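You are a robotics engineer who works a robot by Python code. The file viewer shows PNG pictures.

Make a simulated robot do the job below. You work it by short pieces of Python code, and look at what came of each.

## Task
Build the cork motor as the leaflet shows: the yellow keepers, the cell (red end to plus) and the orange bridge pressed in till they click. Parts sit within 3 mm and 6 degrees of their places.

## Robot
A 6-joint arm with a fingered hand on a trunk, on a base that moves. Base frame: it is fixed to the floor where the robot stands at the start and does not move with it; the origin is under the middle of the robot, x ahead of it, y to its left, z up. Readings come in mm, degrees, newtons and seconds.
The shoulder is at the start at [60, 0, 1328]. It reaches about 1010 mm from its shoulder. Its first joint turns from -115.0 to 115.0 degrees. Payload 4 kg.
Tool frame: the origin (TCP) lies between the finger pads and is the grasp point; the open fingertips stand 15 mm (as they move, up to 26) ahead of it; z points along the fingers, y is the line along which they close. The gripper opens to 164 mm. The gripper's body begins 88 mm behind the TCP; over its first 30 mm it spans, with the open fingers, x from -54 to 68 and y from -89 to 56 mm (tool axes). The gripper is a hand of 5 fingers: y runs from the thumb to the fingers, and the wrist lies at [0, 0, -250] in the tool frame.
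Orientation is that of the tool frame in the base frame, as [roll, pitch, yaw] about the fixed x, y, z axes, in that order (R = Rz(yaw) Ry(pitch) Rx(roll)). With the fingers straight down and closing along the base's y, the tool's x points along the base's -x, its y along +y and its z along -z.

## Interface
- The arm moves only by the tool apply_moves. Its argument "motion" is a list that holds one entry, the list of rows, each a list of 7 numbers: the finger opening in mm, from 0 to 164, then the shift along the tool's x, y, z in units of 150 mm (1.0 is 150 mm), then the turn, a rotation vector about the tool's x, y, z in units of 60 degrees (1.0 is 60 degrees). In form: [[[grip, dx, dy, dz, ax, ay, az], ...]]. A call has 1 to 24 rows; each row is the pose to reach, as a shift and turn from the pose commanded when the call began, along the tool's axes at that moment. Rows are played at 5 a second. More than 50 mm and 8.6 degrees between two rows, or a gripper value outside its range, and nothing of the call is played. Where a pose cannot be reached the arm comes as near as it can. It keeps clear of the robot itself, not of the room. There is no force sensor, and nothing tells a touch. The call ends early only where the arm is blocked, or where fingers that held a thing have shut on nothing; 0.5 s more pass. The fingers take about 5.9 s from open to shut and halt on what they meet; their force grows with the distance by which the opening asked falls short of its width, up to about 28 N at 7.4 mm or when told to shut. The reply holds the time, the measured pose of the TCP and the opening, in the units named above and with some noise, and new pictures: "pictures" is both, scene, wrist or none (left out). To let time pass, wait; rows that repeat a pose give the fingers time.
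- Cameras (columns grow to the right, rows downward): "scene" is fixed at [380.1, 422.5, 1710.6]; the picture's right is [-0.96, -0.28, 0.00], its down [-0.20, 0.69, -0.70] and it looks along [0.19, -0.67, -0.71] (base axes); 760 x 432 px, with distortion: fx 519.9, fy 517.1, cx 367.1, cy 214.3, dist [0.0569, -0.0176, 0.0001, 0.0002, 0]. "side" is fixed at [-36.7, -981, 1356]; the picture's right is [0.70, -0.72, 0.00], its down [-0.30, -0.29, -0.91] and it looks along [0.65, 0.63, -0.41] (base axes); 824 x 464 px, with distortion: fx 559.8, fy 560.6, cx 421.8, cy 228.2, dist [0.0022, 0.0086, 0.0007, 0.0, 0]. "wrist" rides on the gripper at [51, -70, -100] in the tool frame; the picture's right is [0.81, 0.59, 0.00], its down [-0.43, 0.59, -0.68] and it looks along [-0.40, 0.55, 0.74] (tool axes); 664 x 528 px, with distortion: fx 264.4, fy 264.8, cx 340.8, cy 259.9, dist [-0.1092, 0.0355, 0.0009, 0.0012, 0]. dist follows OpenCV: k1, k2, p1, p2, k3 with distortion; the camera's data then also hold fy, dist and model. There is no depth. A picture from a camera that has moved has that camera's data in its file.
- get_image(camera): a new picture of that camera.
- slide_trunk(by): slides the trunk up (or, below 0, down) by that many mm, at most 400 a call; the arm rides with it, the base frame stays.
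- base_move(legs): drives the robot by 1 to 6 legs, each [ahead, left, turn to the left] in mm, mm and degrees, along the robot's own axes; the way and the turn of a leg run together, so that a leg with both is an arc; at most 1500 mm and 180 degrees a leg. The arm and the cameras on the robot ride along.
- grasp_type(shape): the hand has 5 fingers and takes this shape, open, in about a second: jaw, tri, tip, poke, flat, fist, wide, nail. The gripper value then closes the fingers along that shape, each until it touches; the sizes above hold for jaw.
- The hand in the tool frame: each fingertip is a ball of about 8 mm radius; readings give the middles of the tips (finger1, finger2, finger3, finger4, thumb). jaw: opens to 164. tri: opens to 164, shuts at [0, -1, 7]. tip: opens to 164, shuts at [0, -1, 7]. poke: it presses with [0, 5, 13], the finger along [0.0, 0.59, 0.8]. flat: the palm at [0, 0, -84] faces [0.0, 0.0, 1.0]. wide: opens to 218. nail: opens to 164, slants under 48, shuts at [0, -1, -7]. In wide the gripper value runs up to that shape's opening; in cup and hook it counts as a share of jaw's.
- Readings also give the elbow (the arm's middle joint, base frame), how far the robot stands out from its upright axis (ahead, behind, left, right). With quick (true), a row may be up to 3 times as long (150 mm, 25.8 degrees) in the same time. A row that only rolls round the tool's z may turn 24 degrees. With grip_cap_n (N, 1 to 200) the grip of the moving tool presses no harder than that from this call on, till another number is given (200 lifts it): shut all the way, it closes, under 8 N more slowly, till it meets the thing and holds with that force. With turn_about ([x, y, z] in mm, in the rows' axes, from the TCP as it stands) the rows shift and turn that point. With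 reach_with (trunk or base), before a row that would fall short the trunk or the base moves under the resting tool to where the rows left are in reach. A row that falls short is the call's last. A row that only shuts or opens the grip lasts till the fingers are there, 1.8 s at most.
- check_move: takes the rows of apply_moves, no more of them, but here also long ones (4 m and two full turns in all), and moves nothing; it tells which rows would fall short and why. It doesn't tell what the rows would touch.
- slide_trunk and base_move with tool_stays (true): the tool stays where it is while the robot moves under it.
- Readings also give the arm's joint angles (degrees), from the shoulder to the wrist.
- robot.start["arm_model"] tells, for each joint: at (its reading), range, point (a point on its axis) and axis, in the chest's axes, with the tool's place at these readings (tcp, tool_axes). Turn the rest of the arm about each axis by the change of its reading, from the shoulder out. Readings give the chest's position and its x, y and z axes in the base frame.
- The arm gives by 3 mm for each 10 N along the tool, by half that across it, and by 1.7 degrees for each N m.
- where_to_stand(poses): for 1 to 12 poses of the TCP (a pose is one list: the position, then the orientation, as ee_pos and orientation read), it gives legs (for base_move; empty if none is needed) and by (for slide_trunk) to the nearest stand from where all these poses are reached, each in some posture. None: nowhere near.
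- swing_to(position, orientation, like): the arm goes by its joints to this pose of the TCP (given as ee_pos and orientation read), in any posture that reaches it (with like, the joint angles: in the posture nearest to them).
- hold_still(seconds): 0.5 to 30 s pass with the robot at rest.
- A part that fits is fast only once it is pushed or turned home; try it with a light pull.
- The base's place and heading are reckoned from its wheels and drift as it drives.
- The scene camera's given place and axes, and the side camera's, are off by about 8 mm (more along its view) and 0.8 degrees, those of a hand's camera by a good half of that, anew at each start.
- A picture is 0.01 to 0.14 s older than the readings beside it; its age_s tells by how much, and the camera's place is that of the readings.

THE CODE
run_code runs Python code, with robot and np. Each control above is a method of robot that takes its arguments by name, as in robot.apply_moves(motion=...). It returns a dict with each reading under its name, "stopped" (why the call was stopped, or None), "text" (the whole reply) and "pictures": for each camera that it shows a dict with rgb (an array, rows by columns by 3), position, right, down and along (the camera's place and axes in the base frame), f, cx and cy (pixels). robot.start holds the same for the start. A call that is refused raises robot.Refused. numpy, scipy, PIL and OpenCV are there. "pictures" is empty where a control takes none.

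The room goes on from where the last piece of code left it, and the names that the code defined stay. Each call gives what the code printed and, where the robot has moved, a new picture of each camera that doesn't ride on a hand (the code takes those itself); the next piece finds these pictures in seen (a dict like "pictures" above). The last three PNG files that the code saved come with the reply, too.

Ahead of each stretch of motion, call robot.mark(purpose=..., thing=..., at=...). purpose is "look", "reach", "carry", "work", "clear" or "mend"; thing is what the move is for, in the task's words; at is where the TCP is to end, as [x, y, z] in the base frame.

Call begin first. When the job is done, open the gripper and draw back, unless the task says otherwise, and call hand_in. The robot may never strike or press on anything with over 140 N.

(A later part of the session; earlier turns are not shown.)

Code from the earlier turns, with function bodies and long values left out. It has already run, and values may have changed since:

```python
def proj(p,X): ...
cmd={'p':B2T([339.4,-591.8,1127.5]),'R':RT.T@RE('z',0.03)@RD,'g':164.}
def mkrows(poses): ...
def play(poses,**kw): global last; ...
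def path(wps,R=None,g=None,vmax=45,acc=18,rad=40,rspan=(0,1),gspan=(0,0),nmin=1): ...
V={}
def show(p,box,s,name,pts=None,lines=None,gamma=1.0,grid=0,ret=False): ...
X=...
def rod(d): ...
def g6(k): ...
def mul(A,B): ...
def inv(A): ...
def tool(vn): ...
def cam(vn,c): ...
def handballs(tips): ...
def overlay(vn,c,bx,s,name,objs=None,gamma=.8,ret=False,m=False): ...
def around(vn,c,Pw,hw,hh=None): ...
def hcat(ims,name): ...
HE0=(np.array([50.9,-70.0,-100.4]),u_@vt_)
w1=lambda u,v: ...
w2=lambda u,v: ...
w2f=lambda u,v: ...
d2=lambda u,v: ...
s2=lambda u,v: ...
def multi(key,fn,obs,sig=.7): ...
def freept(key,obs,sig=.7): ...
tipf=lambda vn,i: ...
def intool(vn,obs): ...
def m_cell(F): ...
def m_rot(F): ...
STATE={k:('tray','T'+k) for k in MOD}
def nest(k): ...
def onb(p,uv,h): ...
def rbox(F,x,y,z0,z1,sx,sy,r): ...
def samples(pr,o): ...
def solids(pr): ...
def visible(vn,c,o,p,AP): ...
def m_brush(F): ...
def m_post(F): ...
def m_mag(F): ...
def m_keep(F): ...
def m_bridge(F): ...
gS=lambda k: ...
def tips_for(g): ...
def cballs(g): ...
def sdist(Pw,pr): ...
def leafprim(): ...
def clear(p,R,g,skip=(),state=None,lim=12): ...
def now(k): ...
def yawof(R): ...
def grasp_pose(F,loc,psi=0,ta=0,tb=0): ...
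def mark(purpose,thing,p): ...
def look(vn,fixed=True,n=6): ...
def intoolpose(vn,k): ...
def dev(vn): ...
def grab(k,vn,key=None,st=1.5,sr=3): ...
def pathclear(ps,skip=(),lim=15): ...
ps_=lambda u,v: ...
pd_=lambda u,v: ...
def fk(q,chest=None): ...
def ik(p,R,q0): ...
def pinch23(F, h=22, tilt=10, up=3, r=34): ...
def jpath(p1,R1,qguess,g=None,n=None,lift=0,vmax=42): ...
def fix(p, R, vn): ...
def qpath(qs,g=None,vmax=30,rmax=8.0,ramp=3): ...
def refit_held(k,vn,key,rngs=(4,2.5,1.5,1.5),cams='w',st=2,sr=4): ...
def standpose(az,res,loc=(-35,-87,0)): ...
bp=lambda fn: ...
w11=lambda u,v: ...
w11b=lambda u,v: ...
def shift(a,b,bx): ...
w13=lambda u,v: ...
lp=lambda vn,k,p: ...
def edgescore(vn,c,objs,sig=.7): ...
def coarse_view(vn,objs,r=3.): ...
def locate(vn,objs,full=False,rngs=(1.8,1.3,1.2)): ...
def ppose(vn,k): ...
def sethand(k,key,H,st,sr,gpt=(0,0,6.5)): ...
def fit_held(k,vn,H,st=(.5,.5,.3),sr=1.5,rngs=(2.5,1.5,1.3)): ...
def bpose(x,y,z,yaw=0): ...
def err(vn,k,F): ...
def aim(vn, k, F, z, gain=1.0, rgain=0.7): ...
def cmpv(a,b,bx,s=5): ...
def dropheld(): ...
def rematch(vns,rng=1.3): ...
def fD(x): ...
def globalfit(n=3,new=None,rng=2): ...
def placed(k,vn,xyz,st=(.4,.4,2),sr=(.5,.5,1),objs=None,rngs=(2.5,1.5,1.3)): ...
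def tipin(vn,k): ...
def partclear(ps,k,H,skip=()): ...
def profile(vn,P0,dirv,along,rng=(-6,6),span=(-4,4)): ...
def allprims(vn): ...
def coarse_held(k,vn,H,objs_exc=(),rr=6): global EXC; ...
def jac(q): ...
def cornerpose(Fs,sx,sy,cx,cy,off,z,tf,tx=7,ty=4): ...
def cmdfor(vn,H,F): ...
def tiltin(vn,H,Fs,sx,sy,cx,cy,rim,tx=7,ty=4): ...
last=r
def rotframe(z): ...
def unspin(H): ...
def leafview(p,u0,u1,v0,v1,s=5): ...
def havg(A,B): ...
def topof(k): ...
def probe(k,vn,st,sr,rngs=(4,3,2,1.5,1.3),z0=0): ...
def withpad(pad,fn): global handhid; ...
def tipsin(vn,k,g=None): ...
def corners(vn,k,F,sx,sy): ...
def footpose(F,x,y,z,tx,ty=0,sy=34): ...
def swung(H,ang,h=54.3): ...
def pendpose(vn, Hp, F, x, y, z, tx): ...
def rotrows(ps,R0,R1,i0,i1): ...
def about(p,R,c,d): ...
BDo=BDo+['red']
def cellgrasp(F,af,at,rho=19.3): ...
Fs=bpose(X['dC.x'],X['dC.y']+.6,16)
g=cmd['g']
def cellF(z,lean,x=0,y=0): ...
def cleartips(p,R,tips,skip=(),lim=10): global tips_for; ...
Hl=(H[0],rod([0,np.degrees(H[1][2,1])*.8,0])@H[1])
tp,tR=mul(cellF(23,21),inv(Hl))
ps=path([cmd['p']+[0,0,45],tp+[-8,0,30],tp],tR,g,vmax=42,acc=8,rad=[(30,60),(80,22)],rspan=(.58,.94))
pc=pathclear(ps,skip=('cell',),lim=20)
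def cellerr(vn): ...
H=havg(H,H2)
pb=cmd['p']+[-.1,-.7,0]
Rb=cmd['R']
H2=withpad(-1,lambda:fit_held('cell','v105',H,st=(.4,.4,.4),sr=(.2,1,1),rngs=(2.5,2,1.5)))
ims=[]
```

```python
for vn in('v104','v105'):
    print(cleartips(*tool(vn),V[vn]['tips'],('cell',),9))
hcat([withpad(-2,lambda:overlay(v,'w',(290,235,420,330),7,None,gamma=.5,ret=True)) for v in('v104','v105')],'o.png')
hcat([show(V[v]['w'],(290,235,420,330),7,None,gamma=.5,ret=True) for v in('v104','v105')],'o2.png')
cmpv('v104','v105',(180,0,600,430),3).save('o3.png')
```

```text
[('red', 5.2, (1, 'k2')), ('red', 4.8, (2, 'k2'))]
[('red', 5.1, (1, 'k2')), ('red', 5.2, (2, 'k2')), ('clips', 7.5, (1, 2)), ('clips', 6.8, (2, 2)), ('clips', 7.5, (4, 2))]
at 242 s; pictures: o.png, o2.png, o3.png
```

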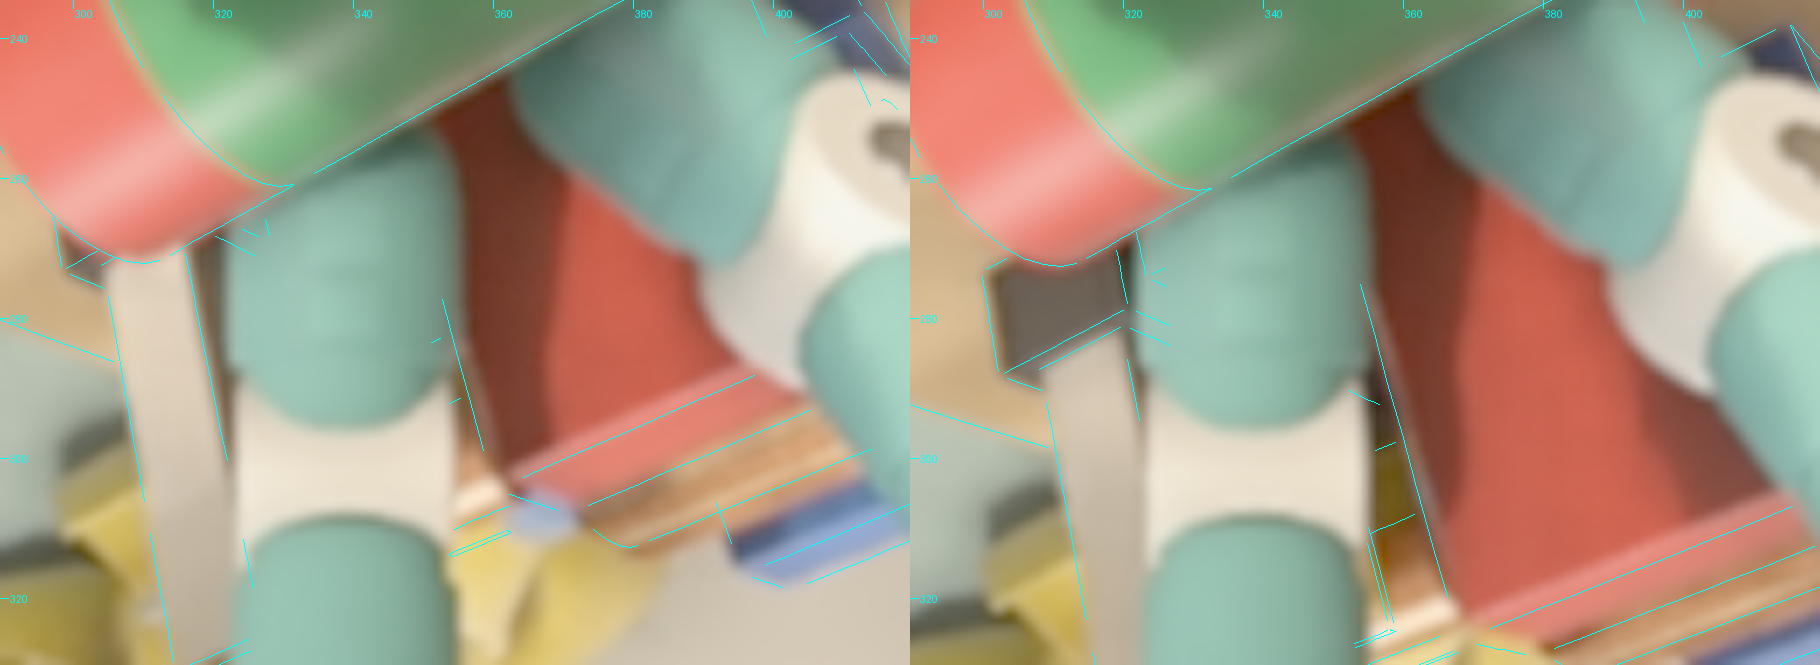

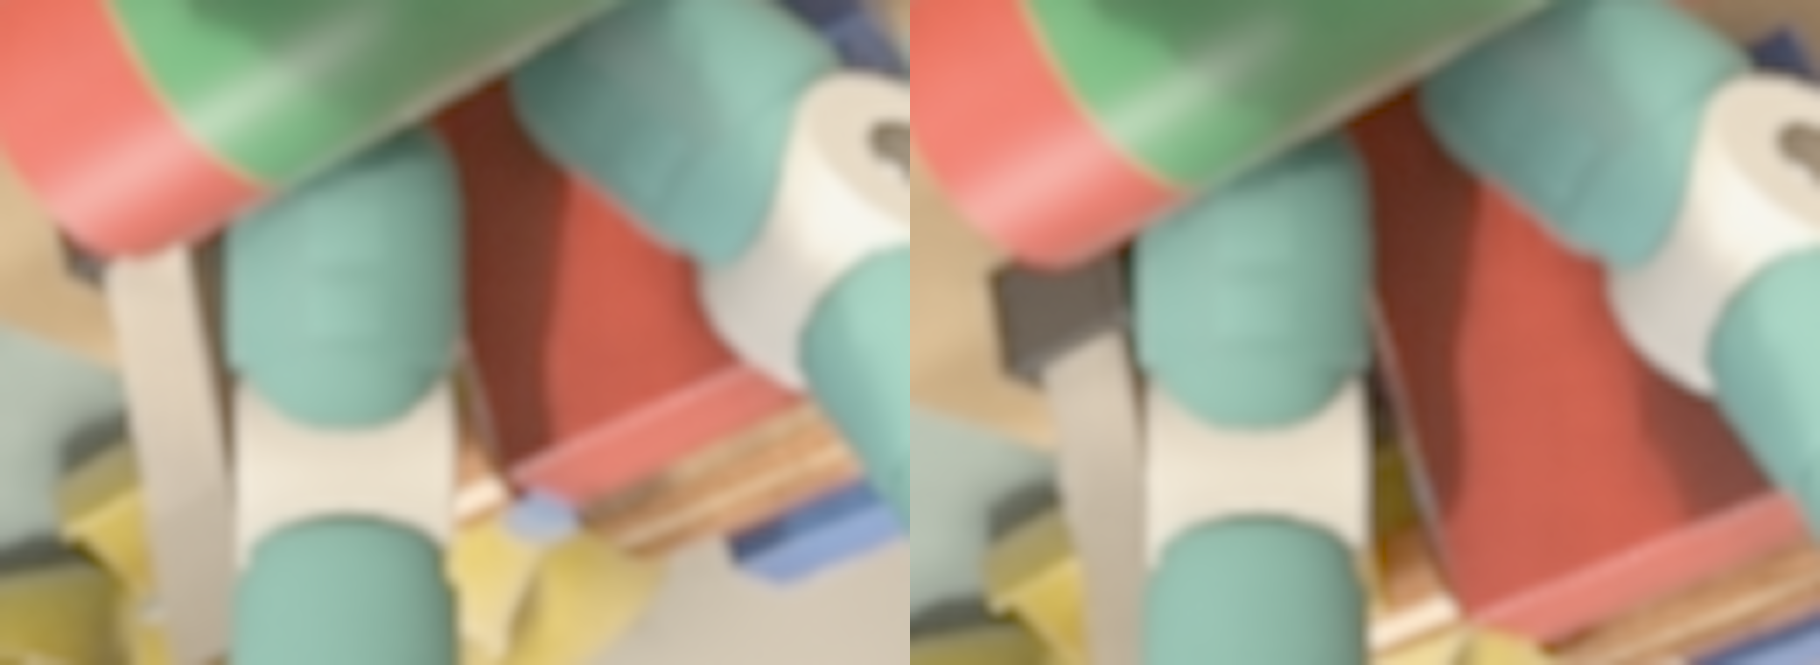

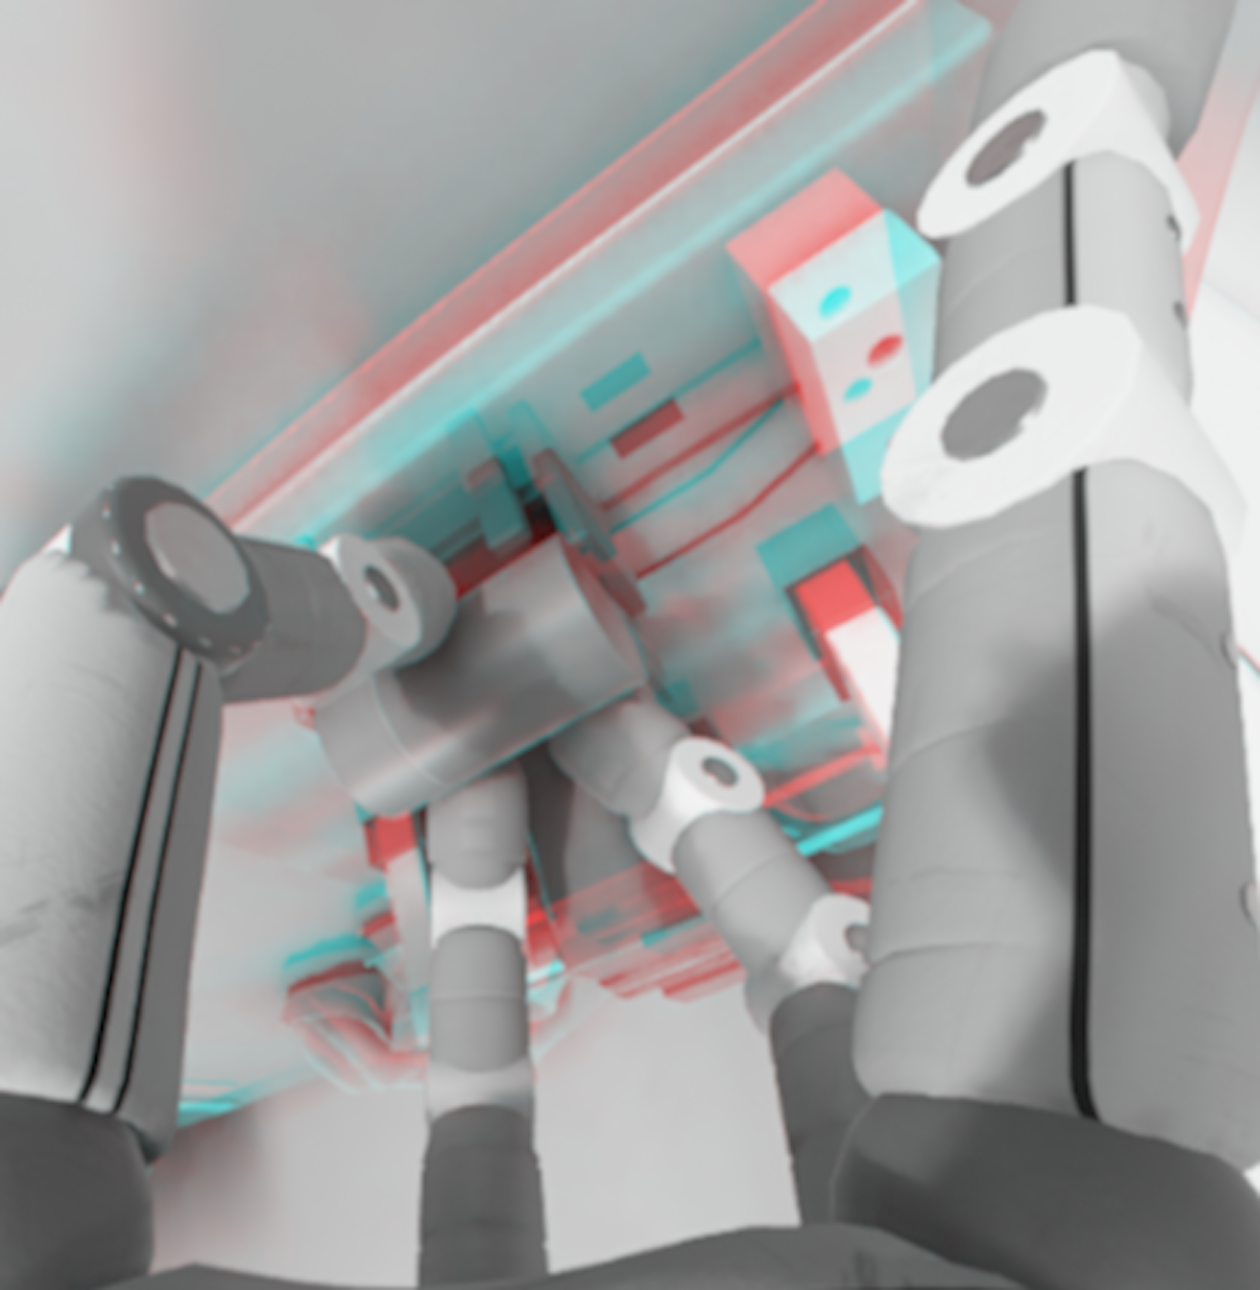

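```python
pb=cmd['p']+[.35,.7,0]
play([(pb-[0,0,z],Rb,g) for z in (.5,2.2,4,5.6,6.8)])
look('v106',False,n=8); locate('v106',BDo)
H3=withpad(-1,lambda:fit_held('cell','v106',H2,st=(.5,.5,.6),sr=(.2,1,1),rngs=(2.5,2,1.5))); print(H3[0],H3[1][:,1])
print('x y z pitch yaw',cellerr('v106')); print(cleartips(*tool('v106'),V['v106']['tips'],('cell',),7))
hcat([withpad(-1,lambda:overlay('v106','w',(260,130,420,290),5,None,gamma=.6,m=True,ret=True)),cmpv('v104','v106',(260,130,420,290),5)],'o.png')
```

```text
t 243.3 stopped None cmd [758.62 301.6  892.53] meas-cmd [0.51 0.93 4.57] [ 0.05  0.01 -0.33] open 25.0
  tips [[11.2, 16.5, 6.6], [-12.6, 17.1, 7.1], [-1.0, -20.0, 6.4]] q [-22.5, 58.6, 0.0, 95.5, -55.1, 17.0, 95.0] chestz 1327.7
v106 coarse [-0.33 -0.48 -0.13] n 257 med px 0.31 t [-0.4  -0.39 -0.23  0.01 -0.27  0.01] dev [ 0.42  0.79  3.63  0.07 -0.29 -0.23]
held cell d [-0.35 -0.53 -2.2   0.01 -2.74  0.87] n 63 med px 0.57
[ 1.28 -2.95  4.46] [1.   0.01 0.06]
x y z pitch yaw [-1.03  1.2   7.13 -2.85 -1.87]
[('red', 4.8, (1, 'k2')), ('red', 4.4, (2, 'k2')), ('board', 5.1, (3, 2)), ('board', 6.7, (4, 2)), ('clips', 3.3, (1, 2)), ('clips', 3.3, (2, 2))]
at 243 s; pictures: scene, side, o.png
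```

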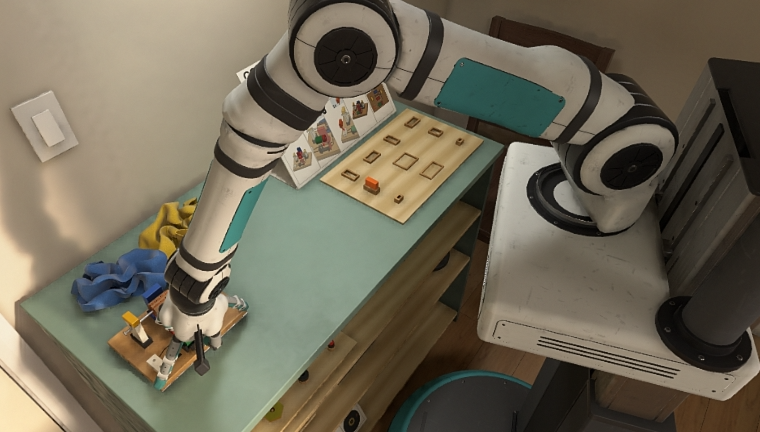

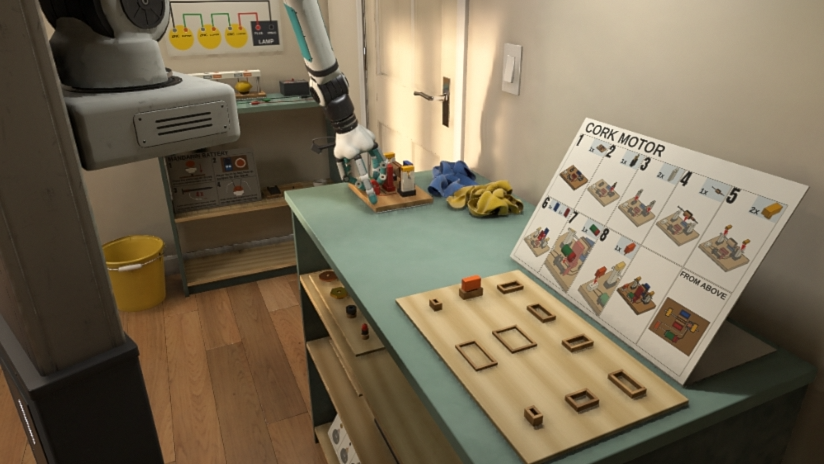

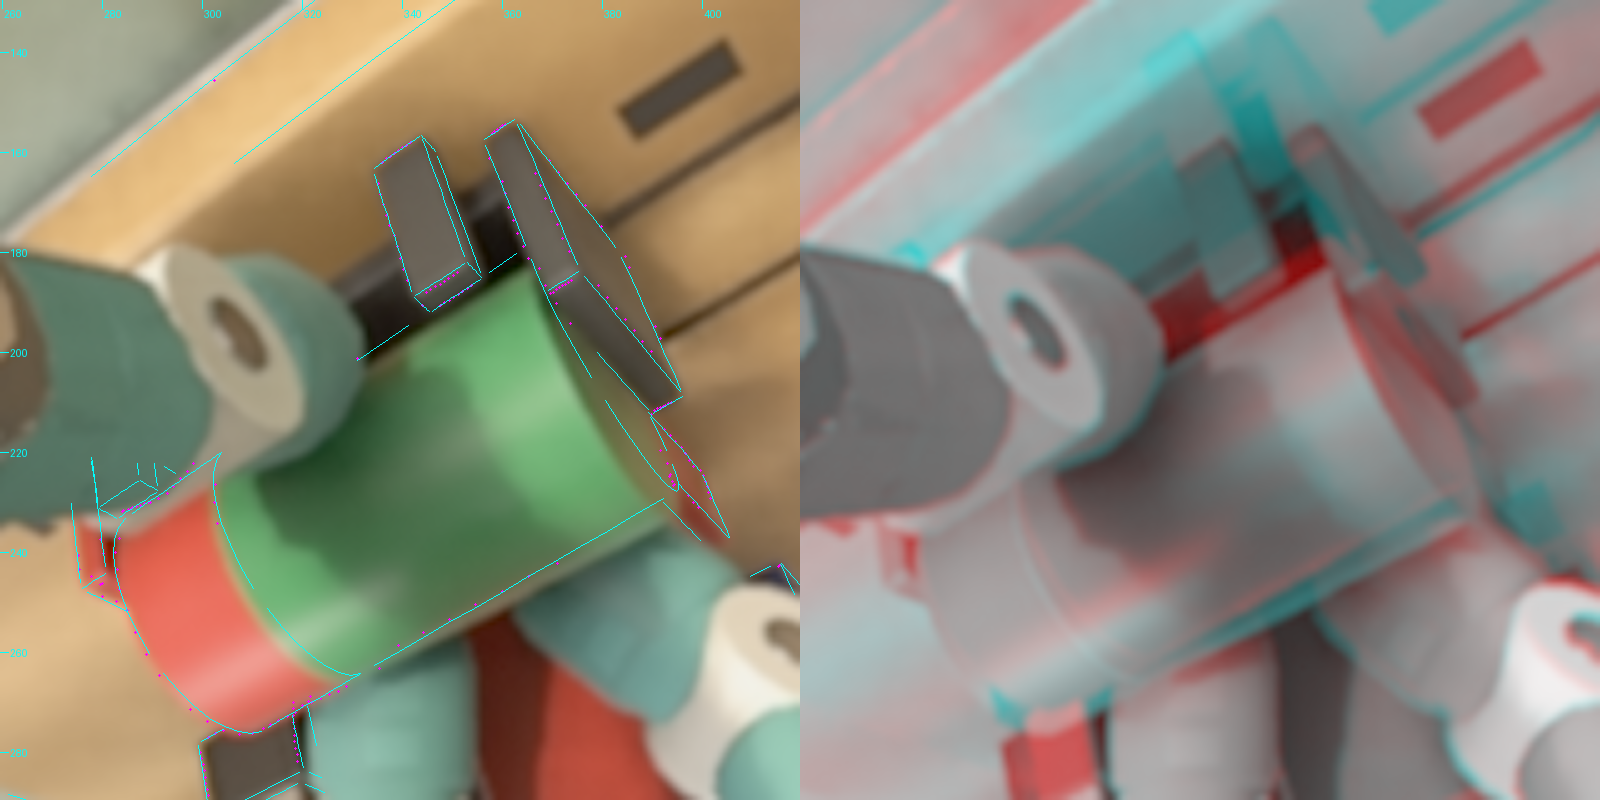

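```python
from scipy.optimize import differential_evolution
def fitcell(vn,z0,rz=3):
    P0=cellF(z0,21); Hg=mul(inv(tool(vn)),P0); sethand('cell','Htmp',Hg,1,1); V[vn]['state']=dict(STATE)
    Pw,sc,p=withpad(0,lambda:edgescore(vn,'w',['cell'])); L=Pw-P0[0]
    f=lambda x:-sc(P0[0]+x[:3]+L@rod([x[3],0,x[4]]).T)
    r=differential_evolution(f,[(-3,3),(-2,2),(-rz,rz),(-5,5),(-4,4)],seed=1,tol=1e-3,maxiter=200,polish=False); x=r.x; print('coarse',x,r.fun)
    Hg=mul(inv(tool(vn)),(P0[0]+x[:3],rod([x[3],0,x[4]])@P0[1]))
    return withpad(0,lambda:fit_held('cell',vn,Hg,st=(.7,.7,.7),sr=(.2,1.5,1.5),rngs=(1.5,1.3,1.2)))
for vn,z in(('v104',22.4),('v105',9.4),('v106',8)):
    Hx=fitcell(vn,z); print(vn,Hx[0],'x y z pitch yaw',cellerr(vn))
H3=Hx
withpad(-1,lambda:overlay('v106','w',(260,130,420,290),7,'o.png',gamma=.6,m=True))
```

```text
coarse [ 0.13  0.75 -0.1  -1.44 -0.31] -4.730036430068525
held cell d [ 0.04 -0.02 -0.08  0.    0.17  0.03] n 106 med px 0.17
v104 [ 0.9  -2.5   7.38] x y z pitch yaw [ 0.08  0.8  22.37 -1.27 -0.27]
coarse [-0.6   0.7   0.12 -0.92  0.15] -4.7775973822413125
held cell d [ 0.01  0.01 -0.02  0.    0.29  0.16] n 91 med px 0.15
v105 [ 1.69 -2.51  6.44] x y z pitch yaw [-0.6   0.72  9.55 -0.59  0.11]
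coarse [-0.05  0.41 -0.32  0.94 -0.39] -4.679397542100219
held cell d [ 0.25 -0.29 -0.3  -0.    0.6  -0.1 ] n 93 med px 0.07
v106 [ 0.7  -2.13  3.98] x y z pitch yaw [-0.44  0.63  7.87  1.46 -0.09]
at 243 s; pictures: o.png
```

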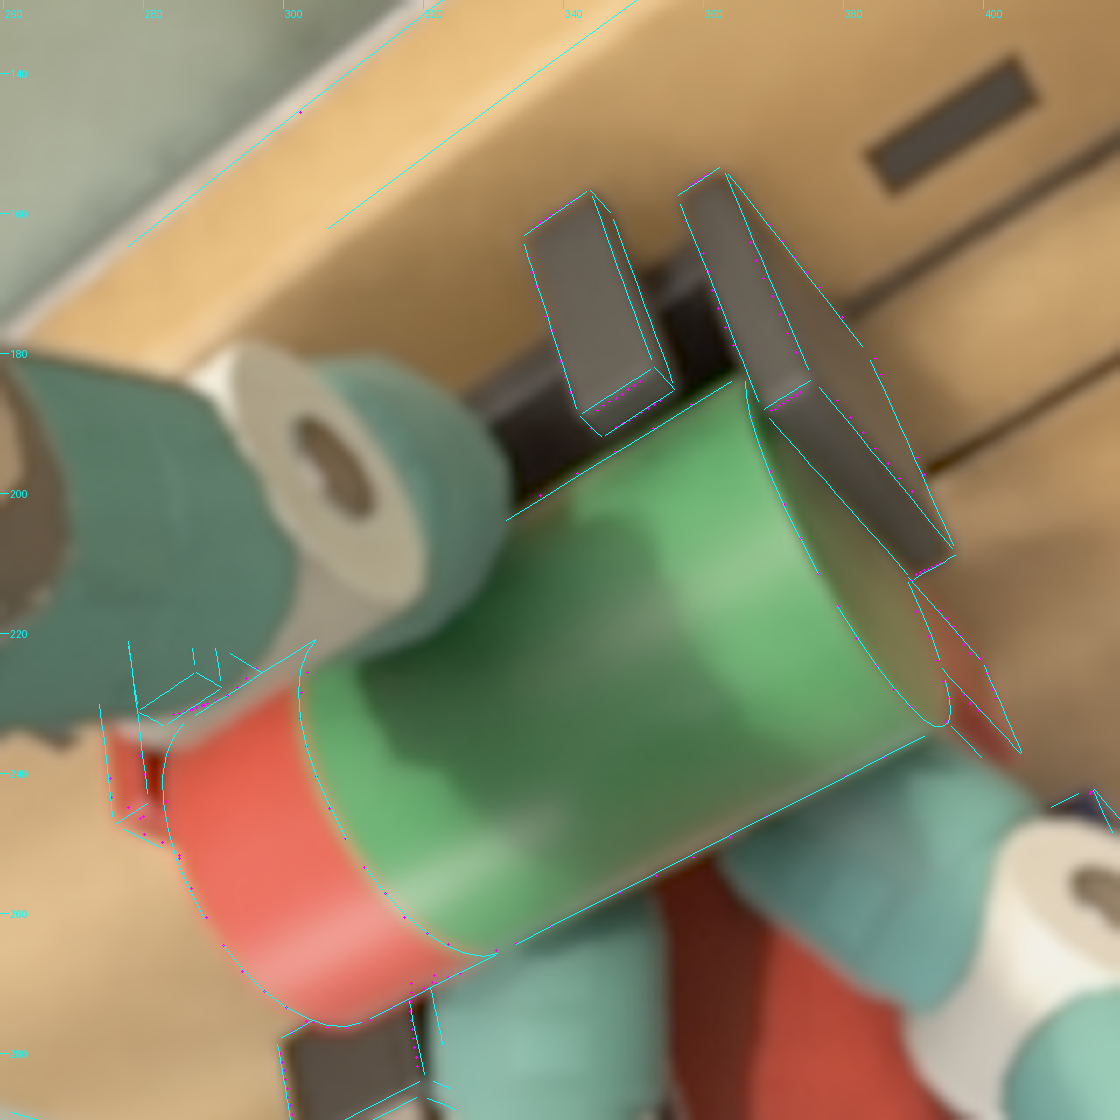

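```python
pu=cmd['p']+[0,0,3.6]
mark('clear','cell',pu)
play([(pu-[0,0,1.5],Rb,g),(pu,Rb,g),(pu,Rb,35)],grip_cap_n=5)
look('v107',False,n=8); locate('v107',BDo)
Hx=fitcell('v107',7,5); print(Hx[0],'x y z pitch yaw',cellerr('v107')); print(cleartips(*tool('v107'),V['v107']['tips'],('cell',),7),tipsin('v107','cell'))
hcat([withpad(-1,lambda:overlay('v107','w',(260,130,420,290),5,None,gamma=.6,m=True,ret=True)),cmpv('v106','v107',(260,130,420,290),5)],'o.png')
```

```text
t 245.1 stopped None cmd [758.62 301.6  896.13] meas-cmd [0.59 1.28 0.97] [-0.05  0.21 -0.23] open 34.8
  tips [[14.5, 20.8, 7.1], [-15.4, 20.7, 5.2], [-1.2, -24.7, 7.7]] q [-22.5, 58.5, 0.0, 95.6, -54.7, 17.0, 94.5] chestz 1326.6
v107 coarse [-0.33 -0.49 -0.13] n 332 med px 0.3 t [-0.4  -0.39 -0.22  0.07 -0.35  0.04] dev [ 0.47  1.13  0.04  0.05 -0.2  -0.15]
coarse [-0.82  0.67  0.96  1.5  -0.16] -5.259974244783781
held cell d [ 0.09  0.07  0.1  -0.    0.24 -0.18] n 102 med px 0.17
[ 0.47 -2.43  3.85] x y z pitch yaw [-0.72  0.73  7.89  1.65  0.08]
[('red', 2.5, (1, 'k2')), ('red', 1.5, (2, 'k2')), ('board', 3.8, (4, 2)), ('clips', 4.8, (1, 2)), ('clips', 6.4, (2, 2))] [[ 23.14  14.09  -3.6 ]
 [ 23.23 -15.75  -0.97]
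 [-22.26  -1.91  -3.8 ]]
at 245 s; pictures: scene, side, o.png
```

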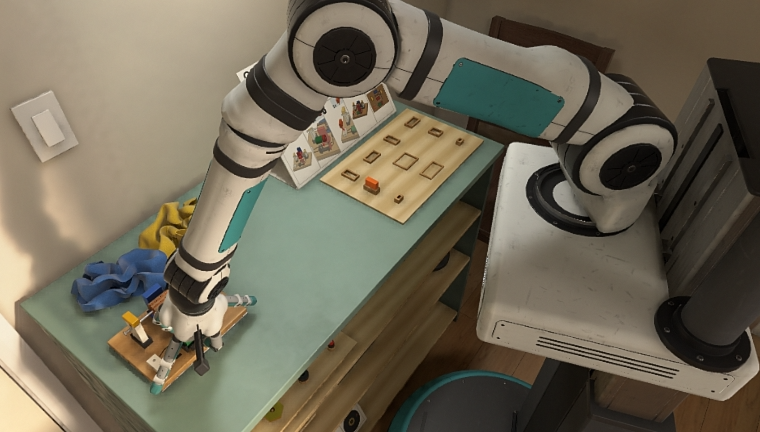

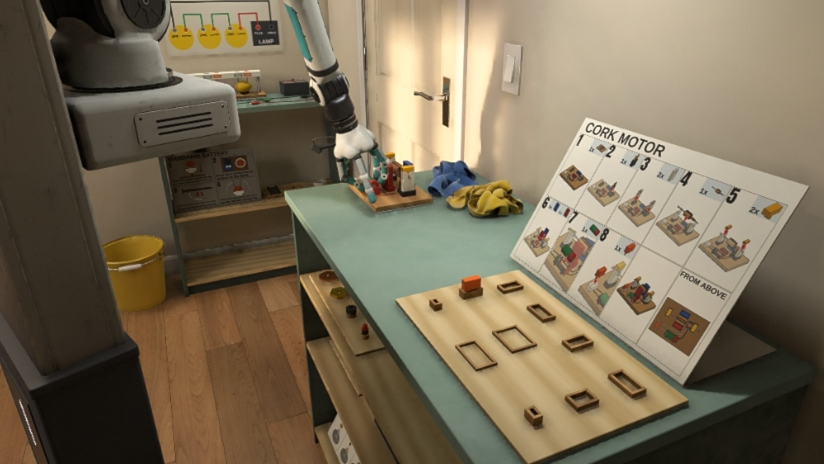

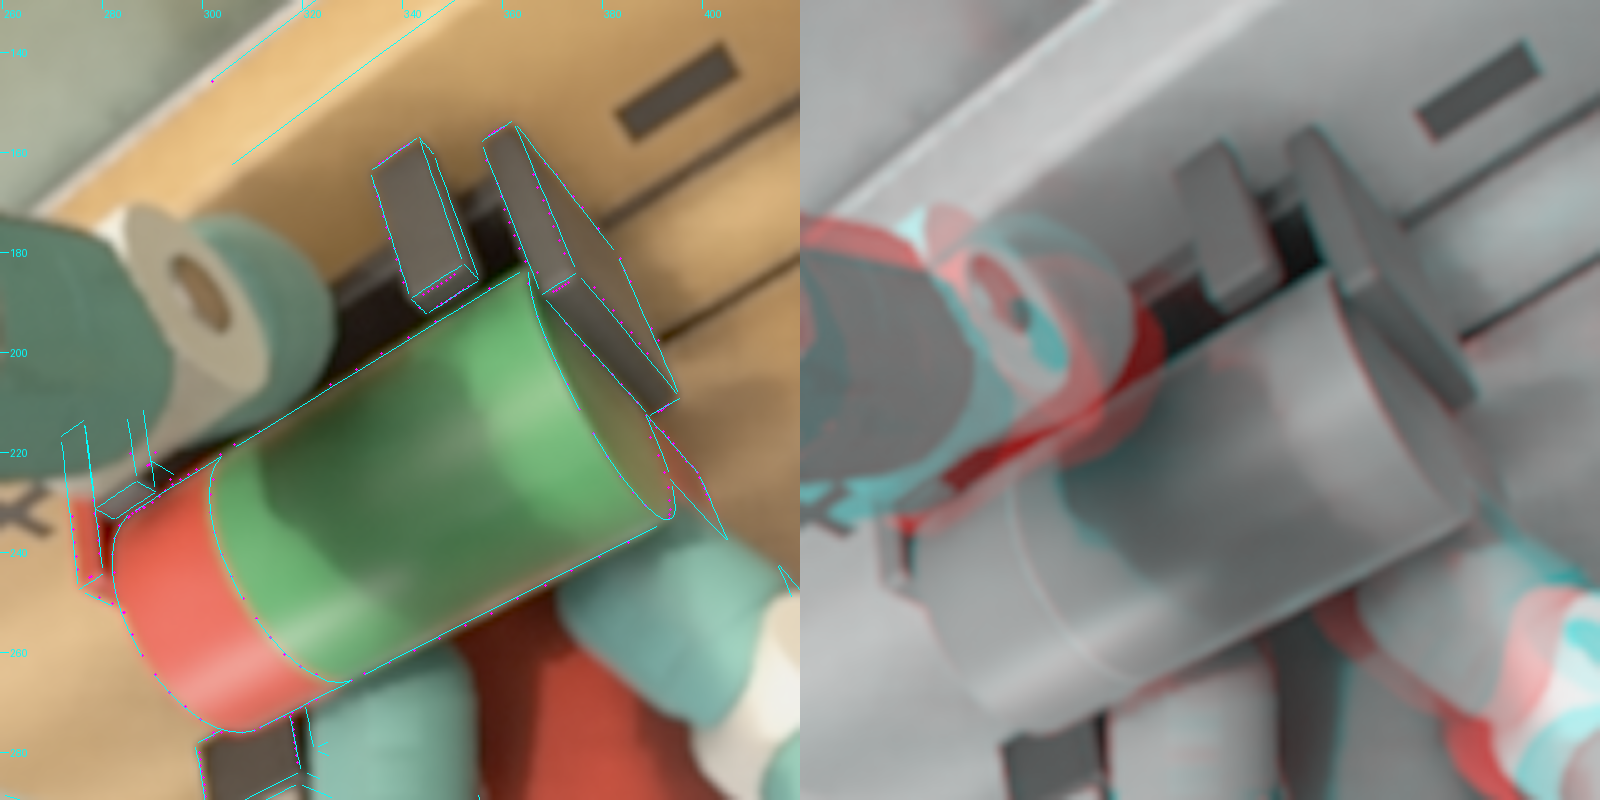

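```python
Hp=(np.array([0,-1.0,7.]),Hl[1])
def presspose(z,lean,d,y,x=-.4):   # tip plane d above the axis of a cell that is z above its seat
    return fix(*mul(cellF(z,lean,x,y),inv((Hp[0]+[0,0,d],Hp[1]))),'v107')
ps=[(cmd['p']-cmd['R'][:,2]*s,cmd['R'],35) for s in(3,10,18)]
ps+=[presspose(7.9,l,d,y)+(gg,) for l,d,y,gg in((19,21,1.5,24),(15,24,3,0),(11,25,5,0),(8,25,6.5,0),(7,25,7,0),(7,24,7,0),(7,23,7,0))]
for q in ps: print(q[0],cleartips(q[0]+dev('v107')[:3],q[1],tips_for(max(q[2],12)),('cell',),8))
q=presspose(0,7,16,7); print(q[0],cleartips(q[0]+dev('v107')[:3],q[1],tips_for(0),('cell',),12))
print(robot.check_move(motion=[mkrows(ps+[q+(0,)])])['text'][:30])
```

```text
[757.54 301.59 898.93] [('red', 3.4, (1, 'k2')), ('red', 2.7, (2, 'k2')), ('board', 7.1, (4, 2)), ('clips', 7.1, (1, 2)), ('clips', 7.2, (2, 2))]
[755.03 301.57 905.47] [('red', 5.6, (1, 'k2')), ('red', 5.1, (2, 'k2'))]
[752.16 301.55 912.94] [('red', 7.9, (2, 'k2'))]
[749.9  302.78 918.48] []
[751.02 304.26 921.88] []
[752.96 306.24 923.28] []
[754.63 307.74 923.51] []
[755.18 308.23 923.57] []
[755.31 308.24 922.57] []
[755.43 308.24 921.58] []
[756.31 308.28 906.73] [('red', 9.2, (2, 'k1')), ('holder', 9.8, (1, 2)), ('clips', 9.8, (1, 2)), ('clips', 8.6, (4, 2))]
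every row is in reach
fingerti
at 245 s; pictures: scene, side
```

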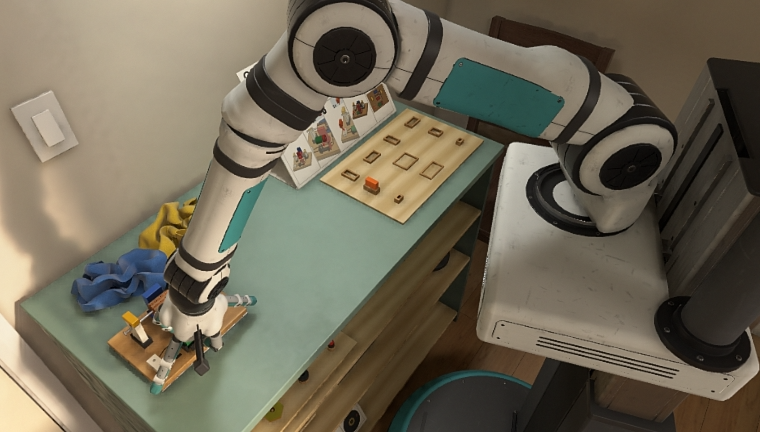

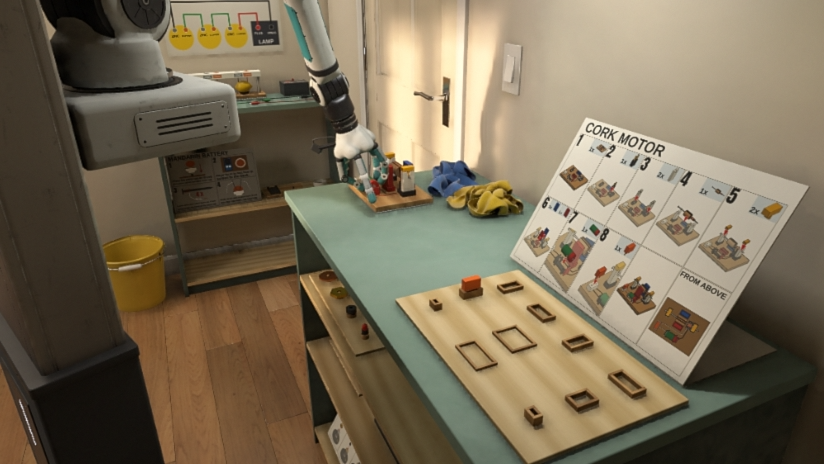

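```python
mark('reach','cell',ps[-1][0])
play(ps,grip_cap_n=10)
look('v108',False,n=8); locate('v108',BDo)
Hx=fitcell('v108',7.9,2); print('x y z pitch yaw',cellerr('v108'),last['fingertips'])
withpad(-1,lambda:overlay('v108','w',(250,120,420,290),5,'o.png',gamma=.6,m=True))
```

```text
t 247.6 stopped None cmd [755.43 308.24 921.58] meas-cmd [ 0.46 -0.08  1.72] [-0.16 -0.09  0.06] open 0.0
  tips [[5.0, 4.7, 10.5], [-7.5, 5.5, 8.8], [0.3, -5.8, 7.5]] q [-19.2, 57.5, 0.0, 88.3, -8.8, 29.0, 46.9] chestz 1326.7
v108 coarse [-0.15  0.13 -0.22] n 380 med px 0.28 t [-0.07  0.13 -0.59 -0.02 -0.17  0.04] dev [ 0.25  0.36  1.25 -0.15 -0.34  0.05]
coarse [-1.45  0.66  1.79  0.29 -0.74] -4.983882840028336
held cell d [-0.19  0.09  0.26 -0.    0.67 -0.13] n 29 med px 0.07
x y z pitch yaw [-1.31  0.73  9.39  0.94 -0.53] [[110.4, -36.3, -8.3], [5.0, 4.7, 10.5], [-7.5, 5.5, 8.8], [-108.8, -35.2, -6.6], [0.3, -5.8, 7.5]]
at 248 s; pictures: scene, side, o.png
```

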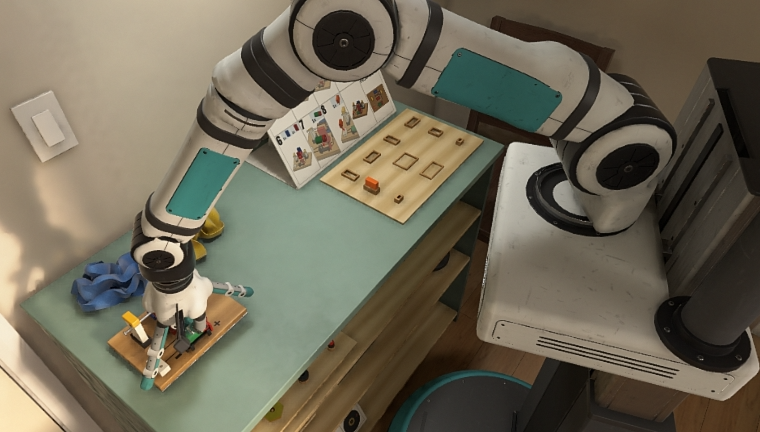

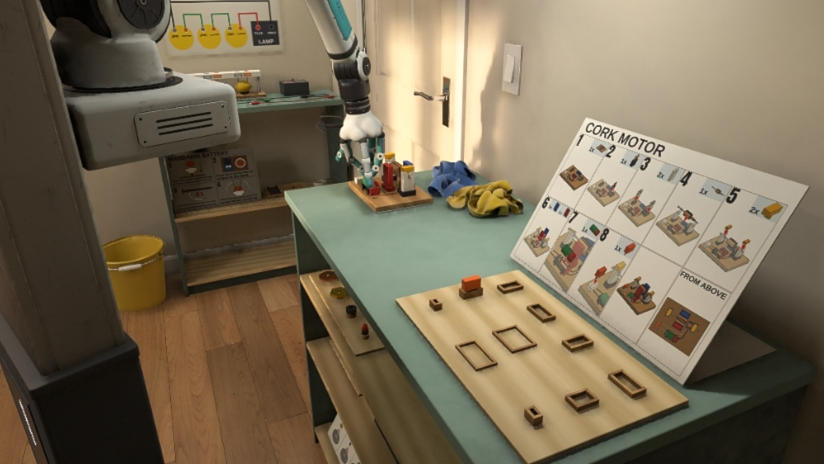

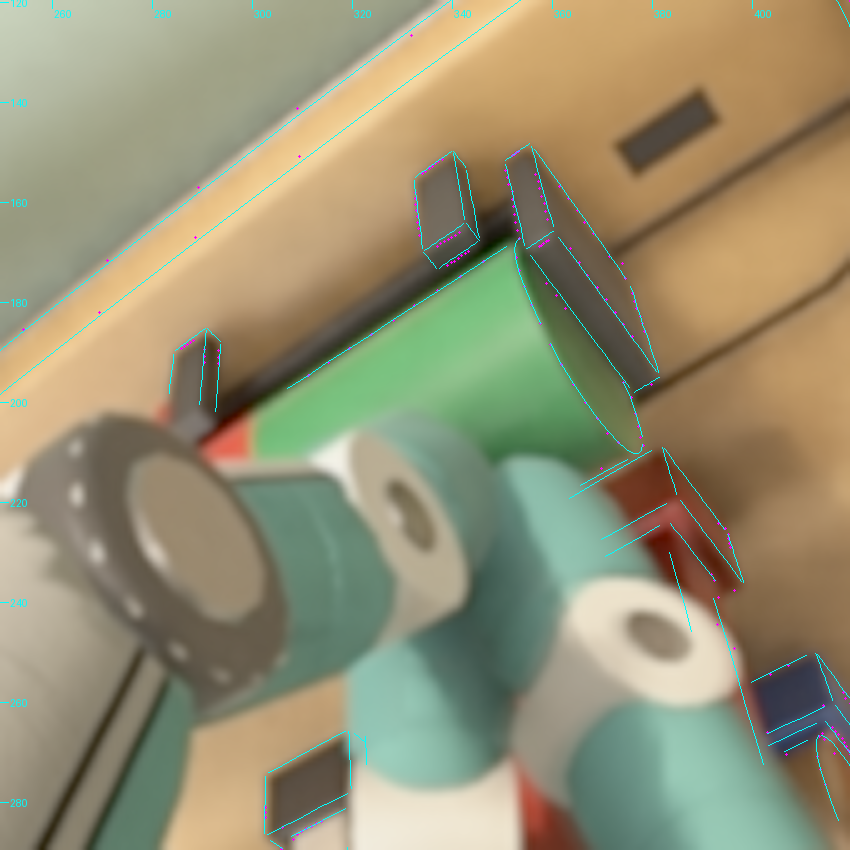

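```python
pk=cmd['p'].copy(); Rk=cmd['R']
mark('work','cell',pk-[0,0,12])
play([(pk-[0,0,z],Rk,0) for z in (1.5,3.5,5.5,7.5,9.2,10.8,12)])
look('v109',False,n=8); locate('v109',BDo)
def cellz(vn,x=None):
    out=[]
    sethand('cell','Htmp',mul(inv(tool(vn)),cellF(4,21)),1,1); V[vn]['state']=dict(STATE)
    P0=cellF(4,21); Pw,sc,p=withpad(0,lambda:edgescore(vn,'w',['cell'])); L=Pw-P0[0]
    f=lambda x:-sc(P0[0]+x[:3]+L@rod([x[3],0,x[4]]).T)+.05*((x[0]+.3)/.6)**2
    r=differential_evolution(f,[(-2.5,2.5),(-1,2),(-6,7),(-10,10),(-2,2)],seed=1,tol=1e-3,maxiter=200,polish=False); x=r.x; print('coarse',x+[0,0,4,0,0],r.fun)
    Hg=mul(inv(tool(vn)),(P0[0]+x[:3],rod([x[3],0,x[4]])@P0[1]))
    withpad(0,lambda:fit_held('cell',vn,Hg,st=(.5,.3,.7),sr=(.2,1.5,1),rngs=(1.5,1.3,1.2))); print('x y z pitch yaw',cellerr(vn))
cellz('v109'); print(last['fingertips'])
hcat([withpad(-1,lambda:overlay('v109','w',(250,120,420,290),5,None,gamma=.6,m=True,ret=True)),show(V['v109']['w'],(250,120,420,290),5,None,gamma=.6,ret=True)],'o.png')
```

```text
t 249.4 stopped None cmd [755.43 308.24 909.58] meas-cmd [2.43 0.64 7.22] [ 0.14 -0.49  0.06] open 0.0
  tips [[5.0, 4.7, 9.6], [-7.3, 5.5, 7.2], [0.0, -5.8, 7.1]] q [-19.2, 58.5, 0.0, 87.5, -9.0, 28.3, 47.2] chestz 1328.0
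v109 coarse [-0.08  1.26 -0.81] n 398 med px 0.3 t [ 0.06  1.05 -0.76  0.   -0.12  0.1 ] dev [ 2.07  1.32  6.26  0.07 -0.61  0.1 ]
coarse [-0.3  -0.23  3.7  -9.39 -0.45] -4.924956674152351
held cell d [ 0.14  0.06 -0.16 -0.02 -0.61  1.09] n 19 med px 0.41
x y z pitch yaw [-0.41 -0.27  3.93 -9.81 -1.56]
[[102.2, -32.1, -1.7], [5.0, 4.7, 9.6], [-7.3, 5.5, 7.2], [-101.6, -33.0, -2.5], [0.0, -5.8, 7.1]]
at 249 s; pictures: scene, side, o.png
```

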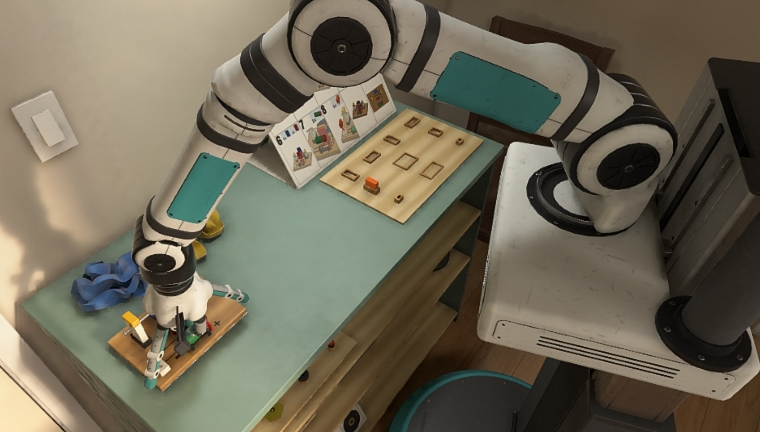

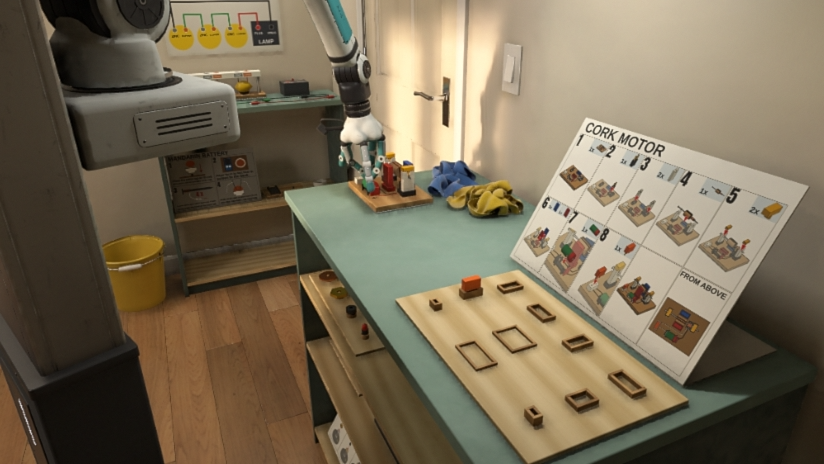

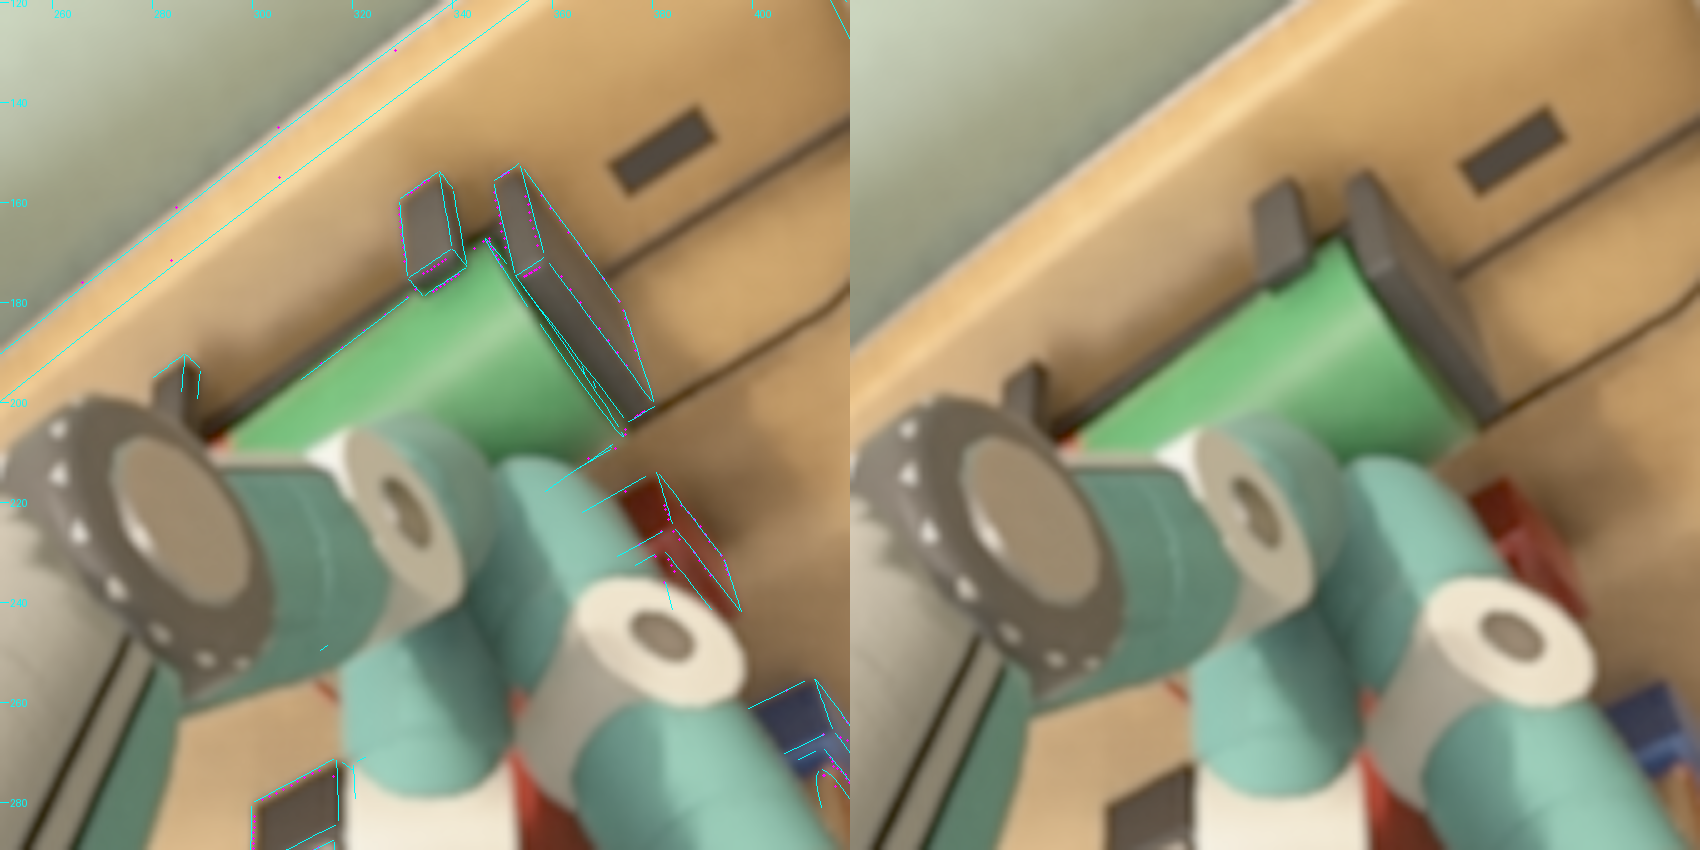

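```python
Fh=bpose(X['dC.x'],X['dC.y'],0)
pts=Fh[0]+np.array([[x,y,z] for x in(-12,-4,4) for y in(-29,-26,-23) for z in (16,20.5,24,28)])@Fh[1].T
def simview(p,R,tips,pts):
    B=handballs(tips); t,Rh=g6('he'); o,Rc=mul((p,R),(HE0[0]+t,Rh@HE0[1]))
    C=p+B[:,:3]@R.T-o; d=pts-o; L=np.linalg.norm(d,axis=1); d=d/L[:,None]
    s=np.clip(d@C.T,0,L[:,None]); D=np.sqrt((C**2).sum(1)[None]-2*s*(d@C.T)+s*s)-B[:,3]
    return D.min(1),(o-Fh[0])@Fh[1]
T0=V['v109']['tips']
for psi in(-70,-55,-45,-35,-20):
    for h in (46,54,62):
        p,R=grasp_pose(Fh,[-1.5,-8,h],psi,0,-7); D,o=simview(p,R,T0,pts)
        print(psi,h,'vis',(D>0).mean().round(2),D.min().round(1),'cam',o,cleartips(p-[0,0,h-33],R,T0,('cell',),8) if h==46 else '')
```

```text
-70 46 vis 0.17 -11.2 cam [-90.27  13.2  142.95] [('red', 6.2, (2, 1))]
-70 54 vis 0.42 -8.2 cam [-90.27  13.2  150.95] 
-70 62 vis 0.61 -5.1 cam [-90.27  13.2  158.95] 
-55 46 vis 0.42 -8.9 cam [-93.09  -7.38 142.64] [('red', 4.9, (2, 1))]
-55 54 vis 0.58 -5.4 cam [-93.09  -7.38 150.64] 
-55 62 vis 0.83 -2.1 cam [-93.09  -7.38 158.64] 
-45 46 vis 0.5 -7.4 cam [-91.97 -21.2  142.79] [('red', 5.1, (2, 1))]
-45 54 vis 0.78 -3.8 cam [-91.97 -21.2  150.79] 
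-45 62 vis 0.94 -0.4 cam [-91.97 -21.2  158.79] 
-35 46 vis 0.67 -5.8 cam [-88.49 -34.62 143.22] [('red', 6.3, (2, 1)), ('k1', 7.2, (3, 'k2'))]
-35 54 vis 0.89 -2.2 cam [-88.49 -34.62 151.22] 
-35 62 vis 1.0 1.1 cam [-88.49 -34.62 159.22] 
-20 46 vis 0.86 -3.2 cam [-79.08 -53.1  144.36] [('postA', -4.4, (3, 2)), ('k1', -11.5, (3, 'k2')), ('rotor', -1.9, (3, 2))]
-20 54 vis 1.0 0.3 cam [-79.08 -53.1  152.36] 
-20 62 vis 1.0 3.5 cam [-79.08 -53.1  160.36]
at 249 s; pictures: none, as the robot has not moved
```

```python
p,R=grasp_pose(Fh,[-1.5,-8,58],-45,0,-7)
ps=path([cmd['p']+[0,0,20],p],R,0,vmax=8,acc=4,rad=8,rspan=(.25,1))
print(len(ps),pathclear(ps,skip=('cell',),lim=10))
mark('mend','cell',p)
play(ps)
look('v110',False,n=12); locate('v110',BDo)
cellz('v110')
bx=around('v110','w',Fh[0]+[0,-3,18],55,45)
withpad(-1,lambda:overlay('v110','w',bx,10,'o.png',gamma=.6,m=True)); show(V['v110']['w'],bx,10,'o2.png',gamma=.6)
```

```text
10 {'red': (7.3, (2, 'k2'), 4)}
t 251.9 stopped None cmd [756.41 293.86 932.75] meas-cmd [ 0.02 -0.53  0.25] [-0.01  0.07 -0.04] open 0.0
  tips [[4.9, 5.3, 10.9], [-7.3, 5.5, 7.2], [0.0, -5.8, 7.1]] q [-18.1, 55.2, 0.0, 90.9, -9.0, 28.6, 1.3] chestz 1327.0
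v110 coarse [ 0.47  0.37 -1.24] n 345 med px 0.42 t [ 0.45  0.19 -0.74 -0.02 -0.01  0.06] dev [ 0.35  0.28 -0.05 -0.04  0.02  0.02]
coarse [-0.12  0.14  2.92 -5.23  1.32] -5.564775853876909
held cell d [ 0.03  0.28  0.52 -0.08 -0.11  0.01] n 69 med px 0.19
x y z pitch yaw [ 0.2   0.34  2.42 -5.24  1.31]
at 252 s; pictures: scene, side, o.png, o2.png
```

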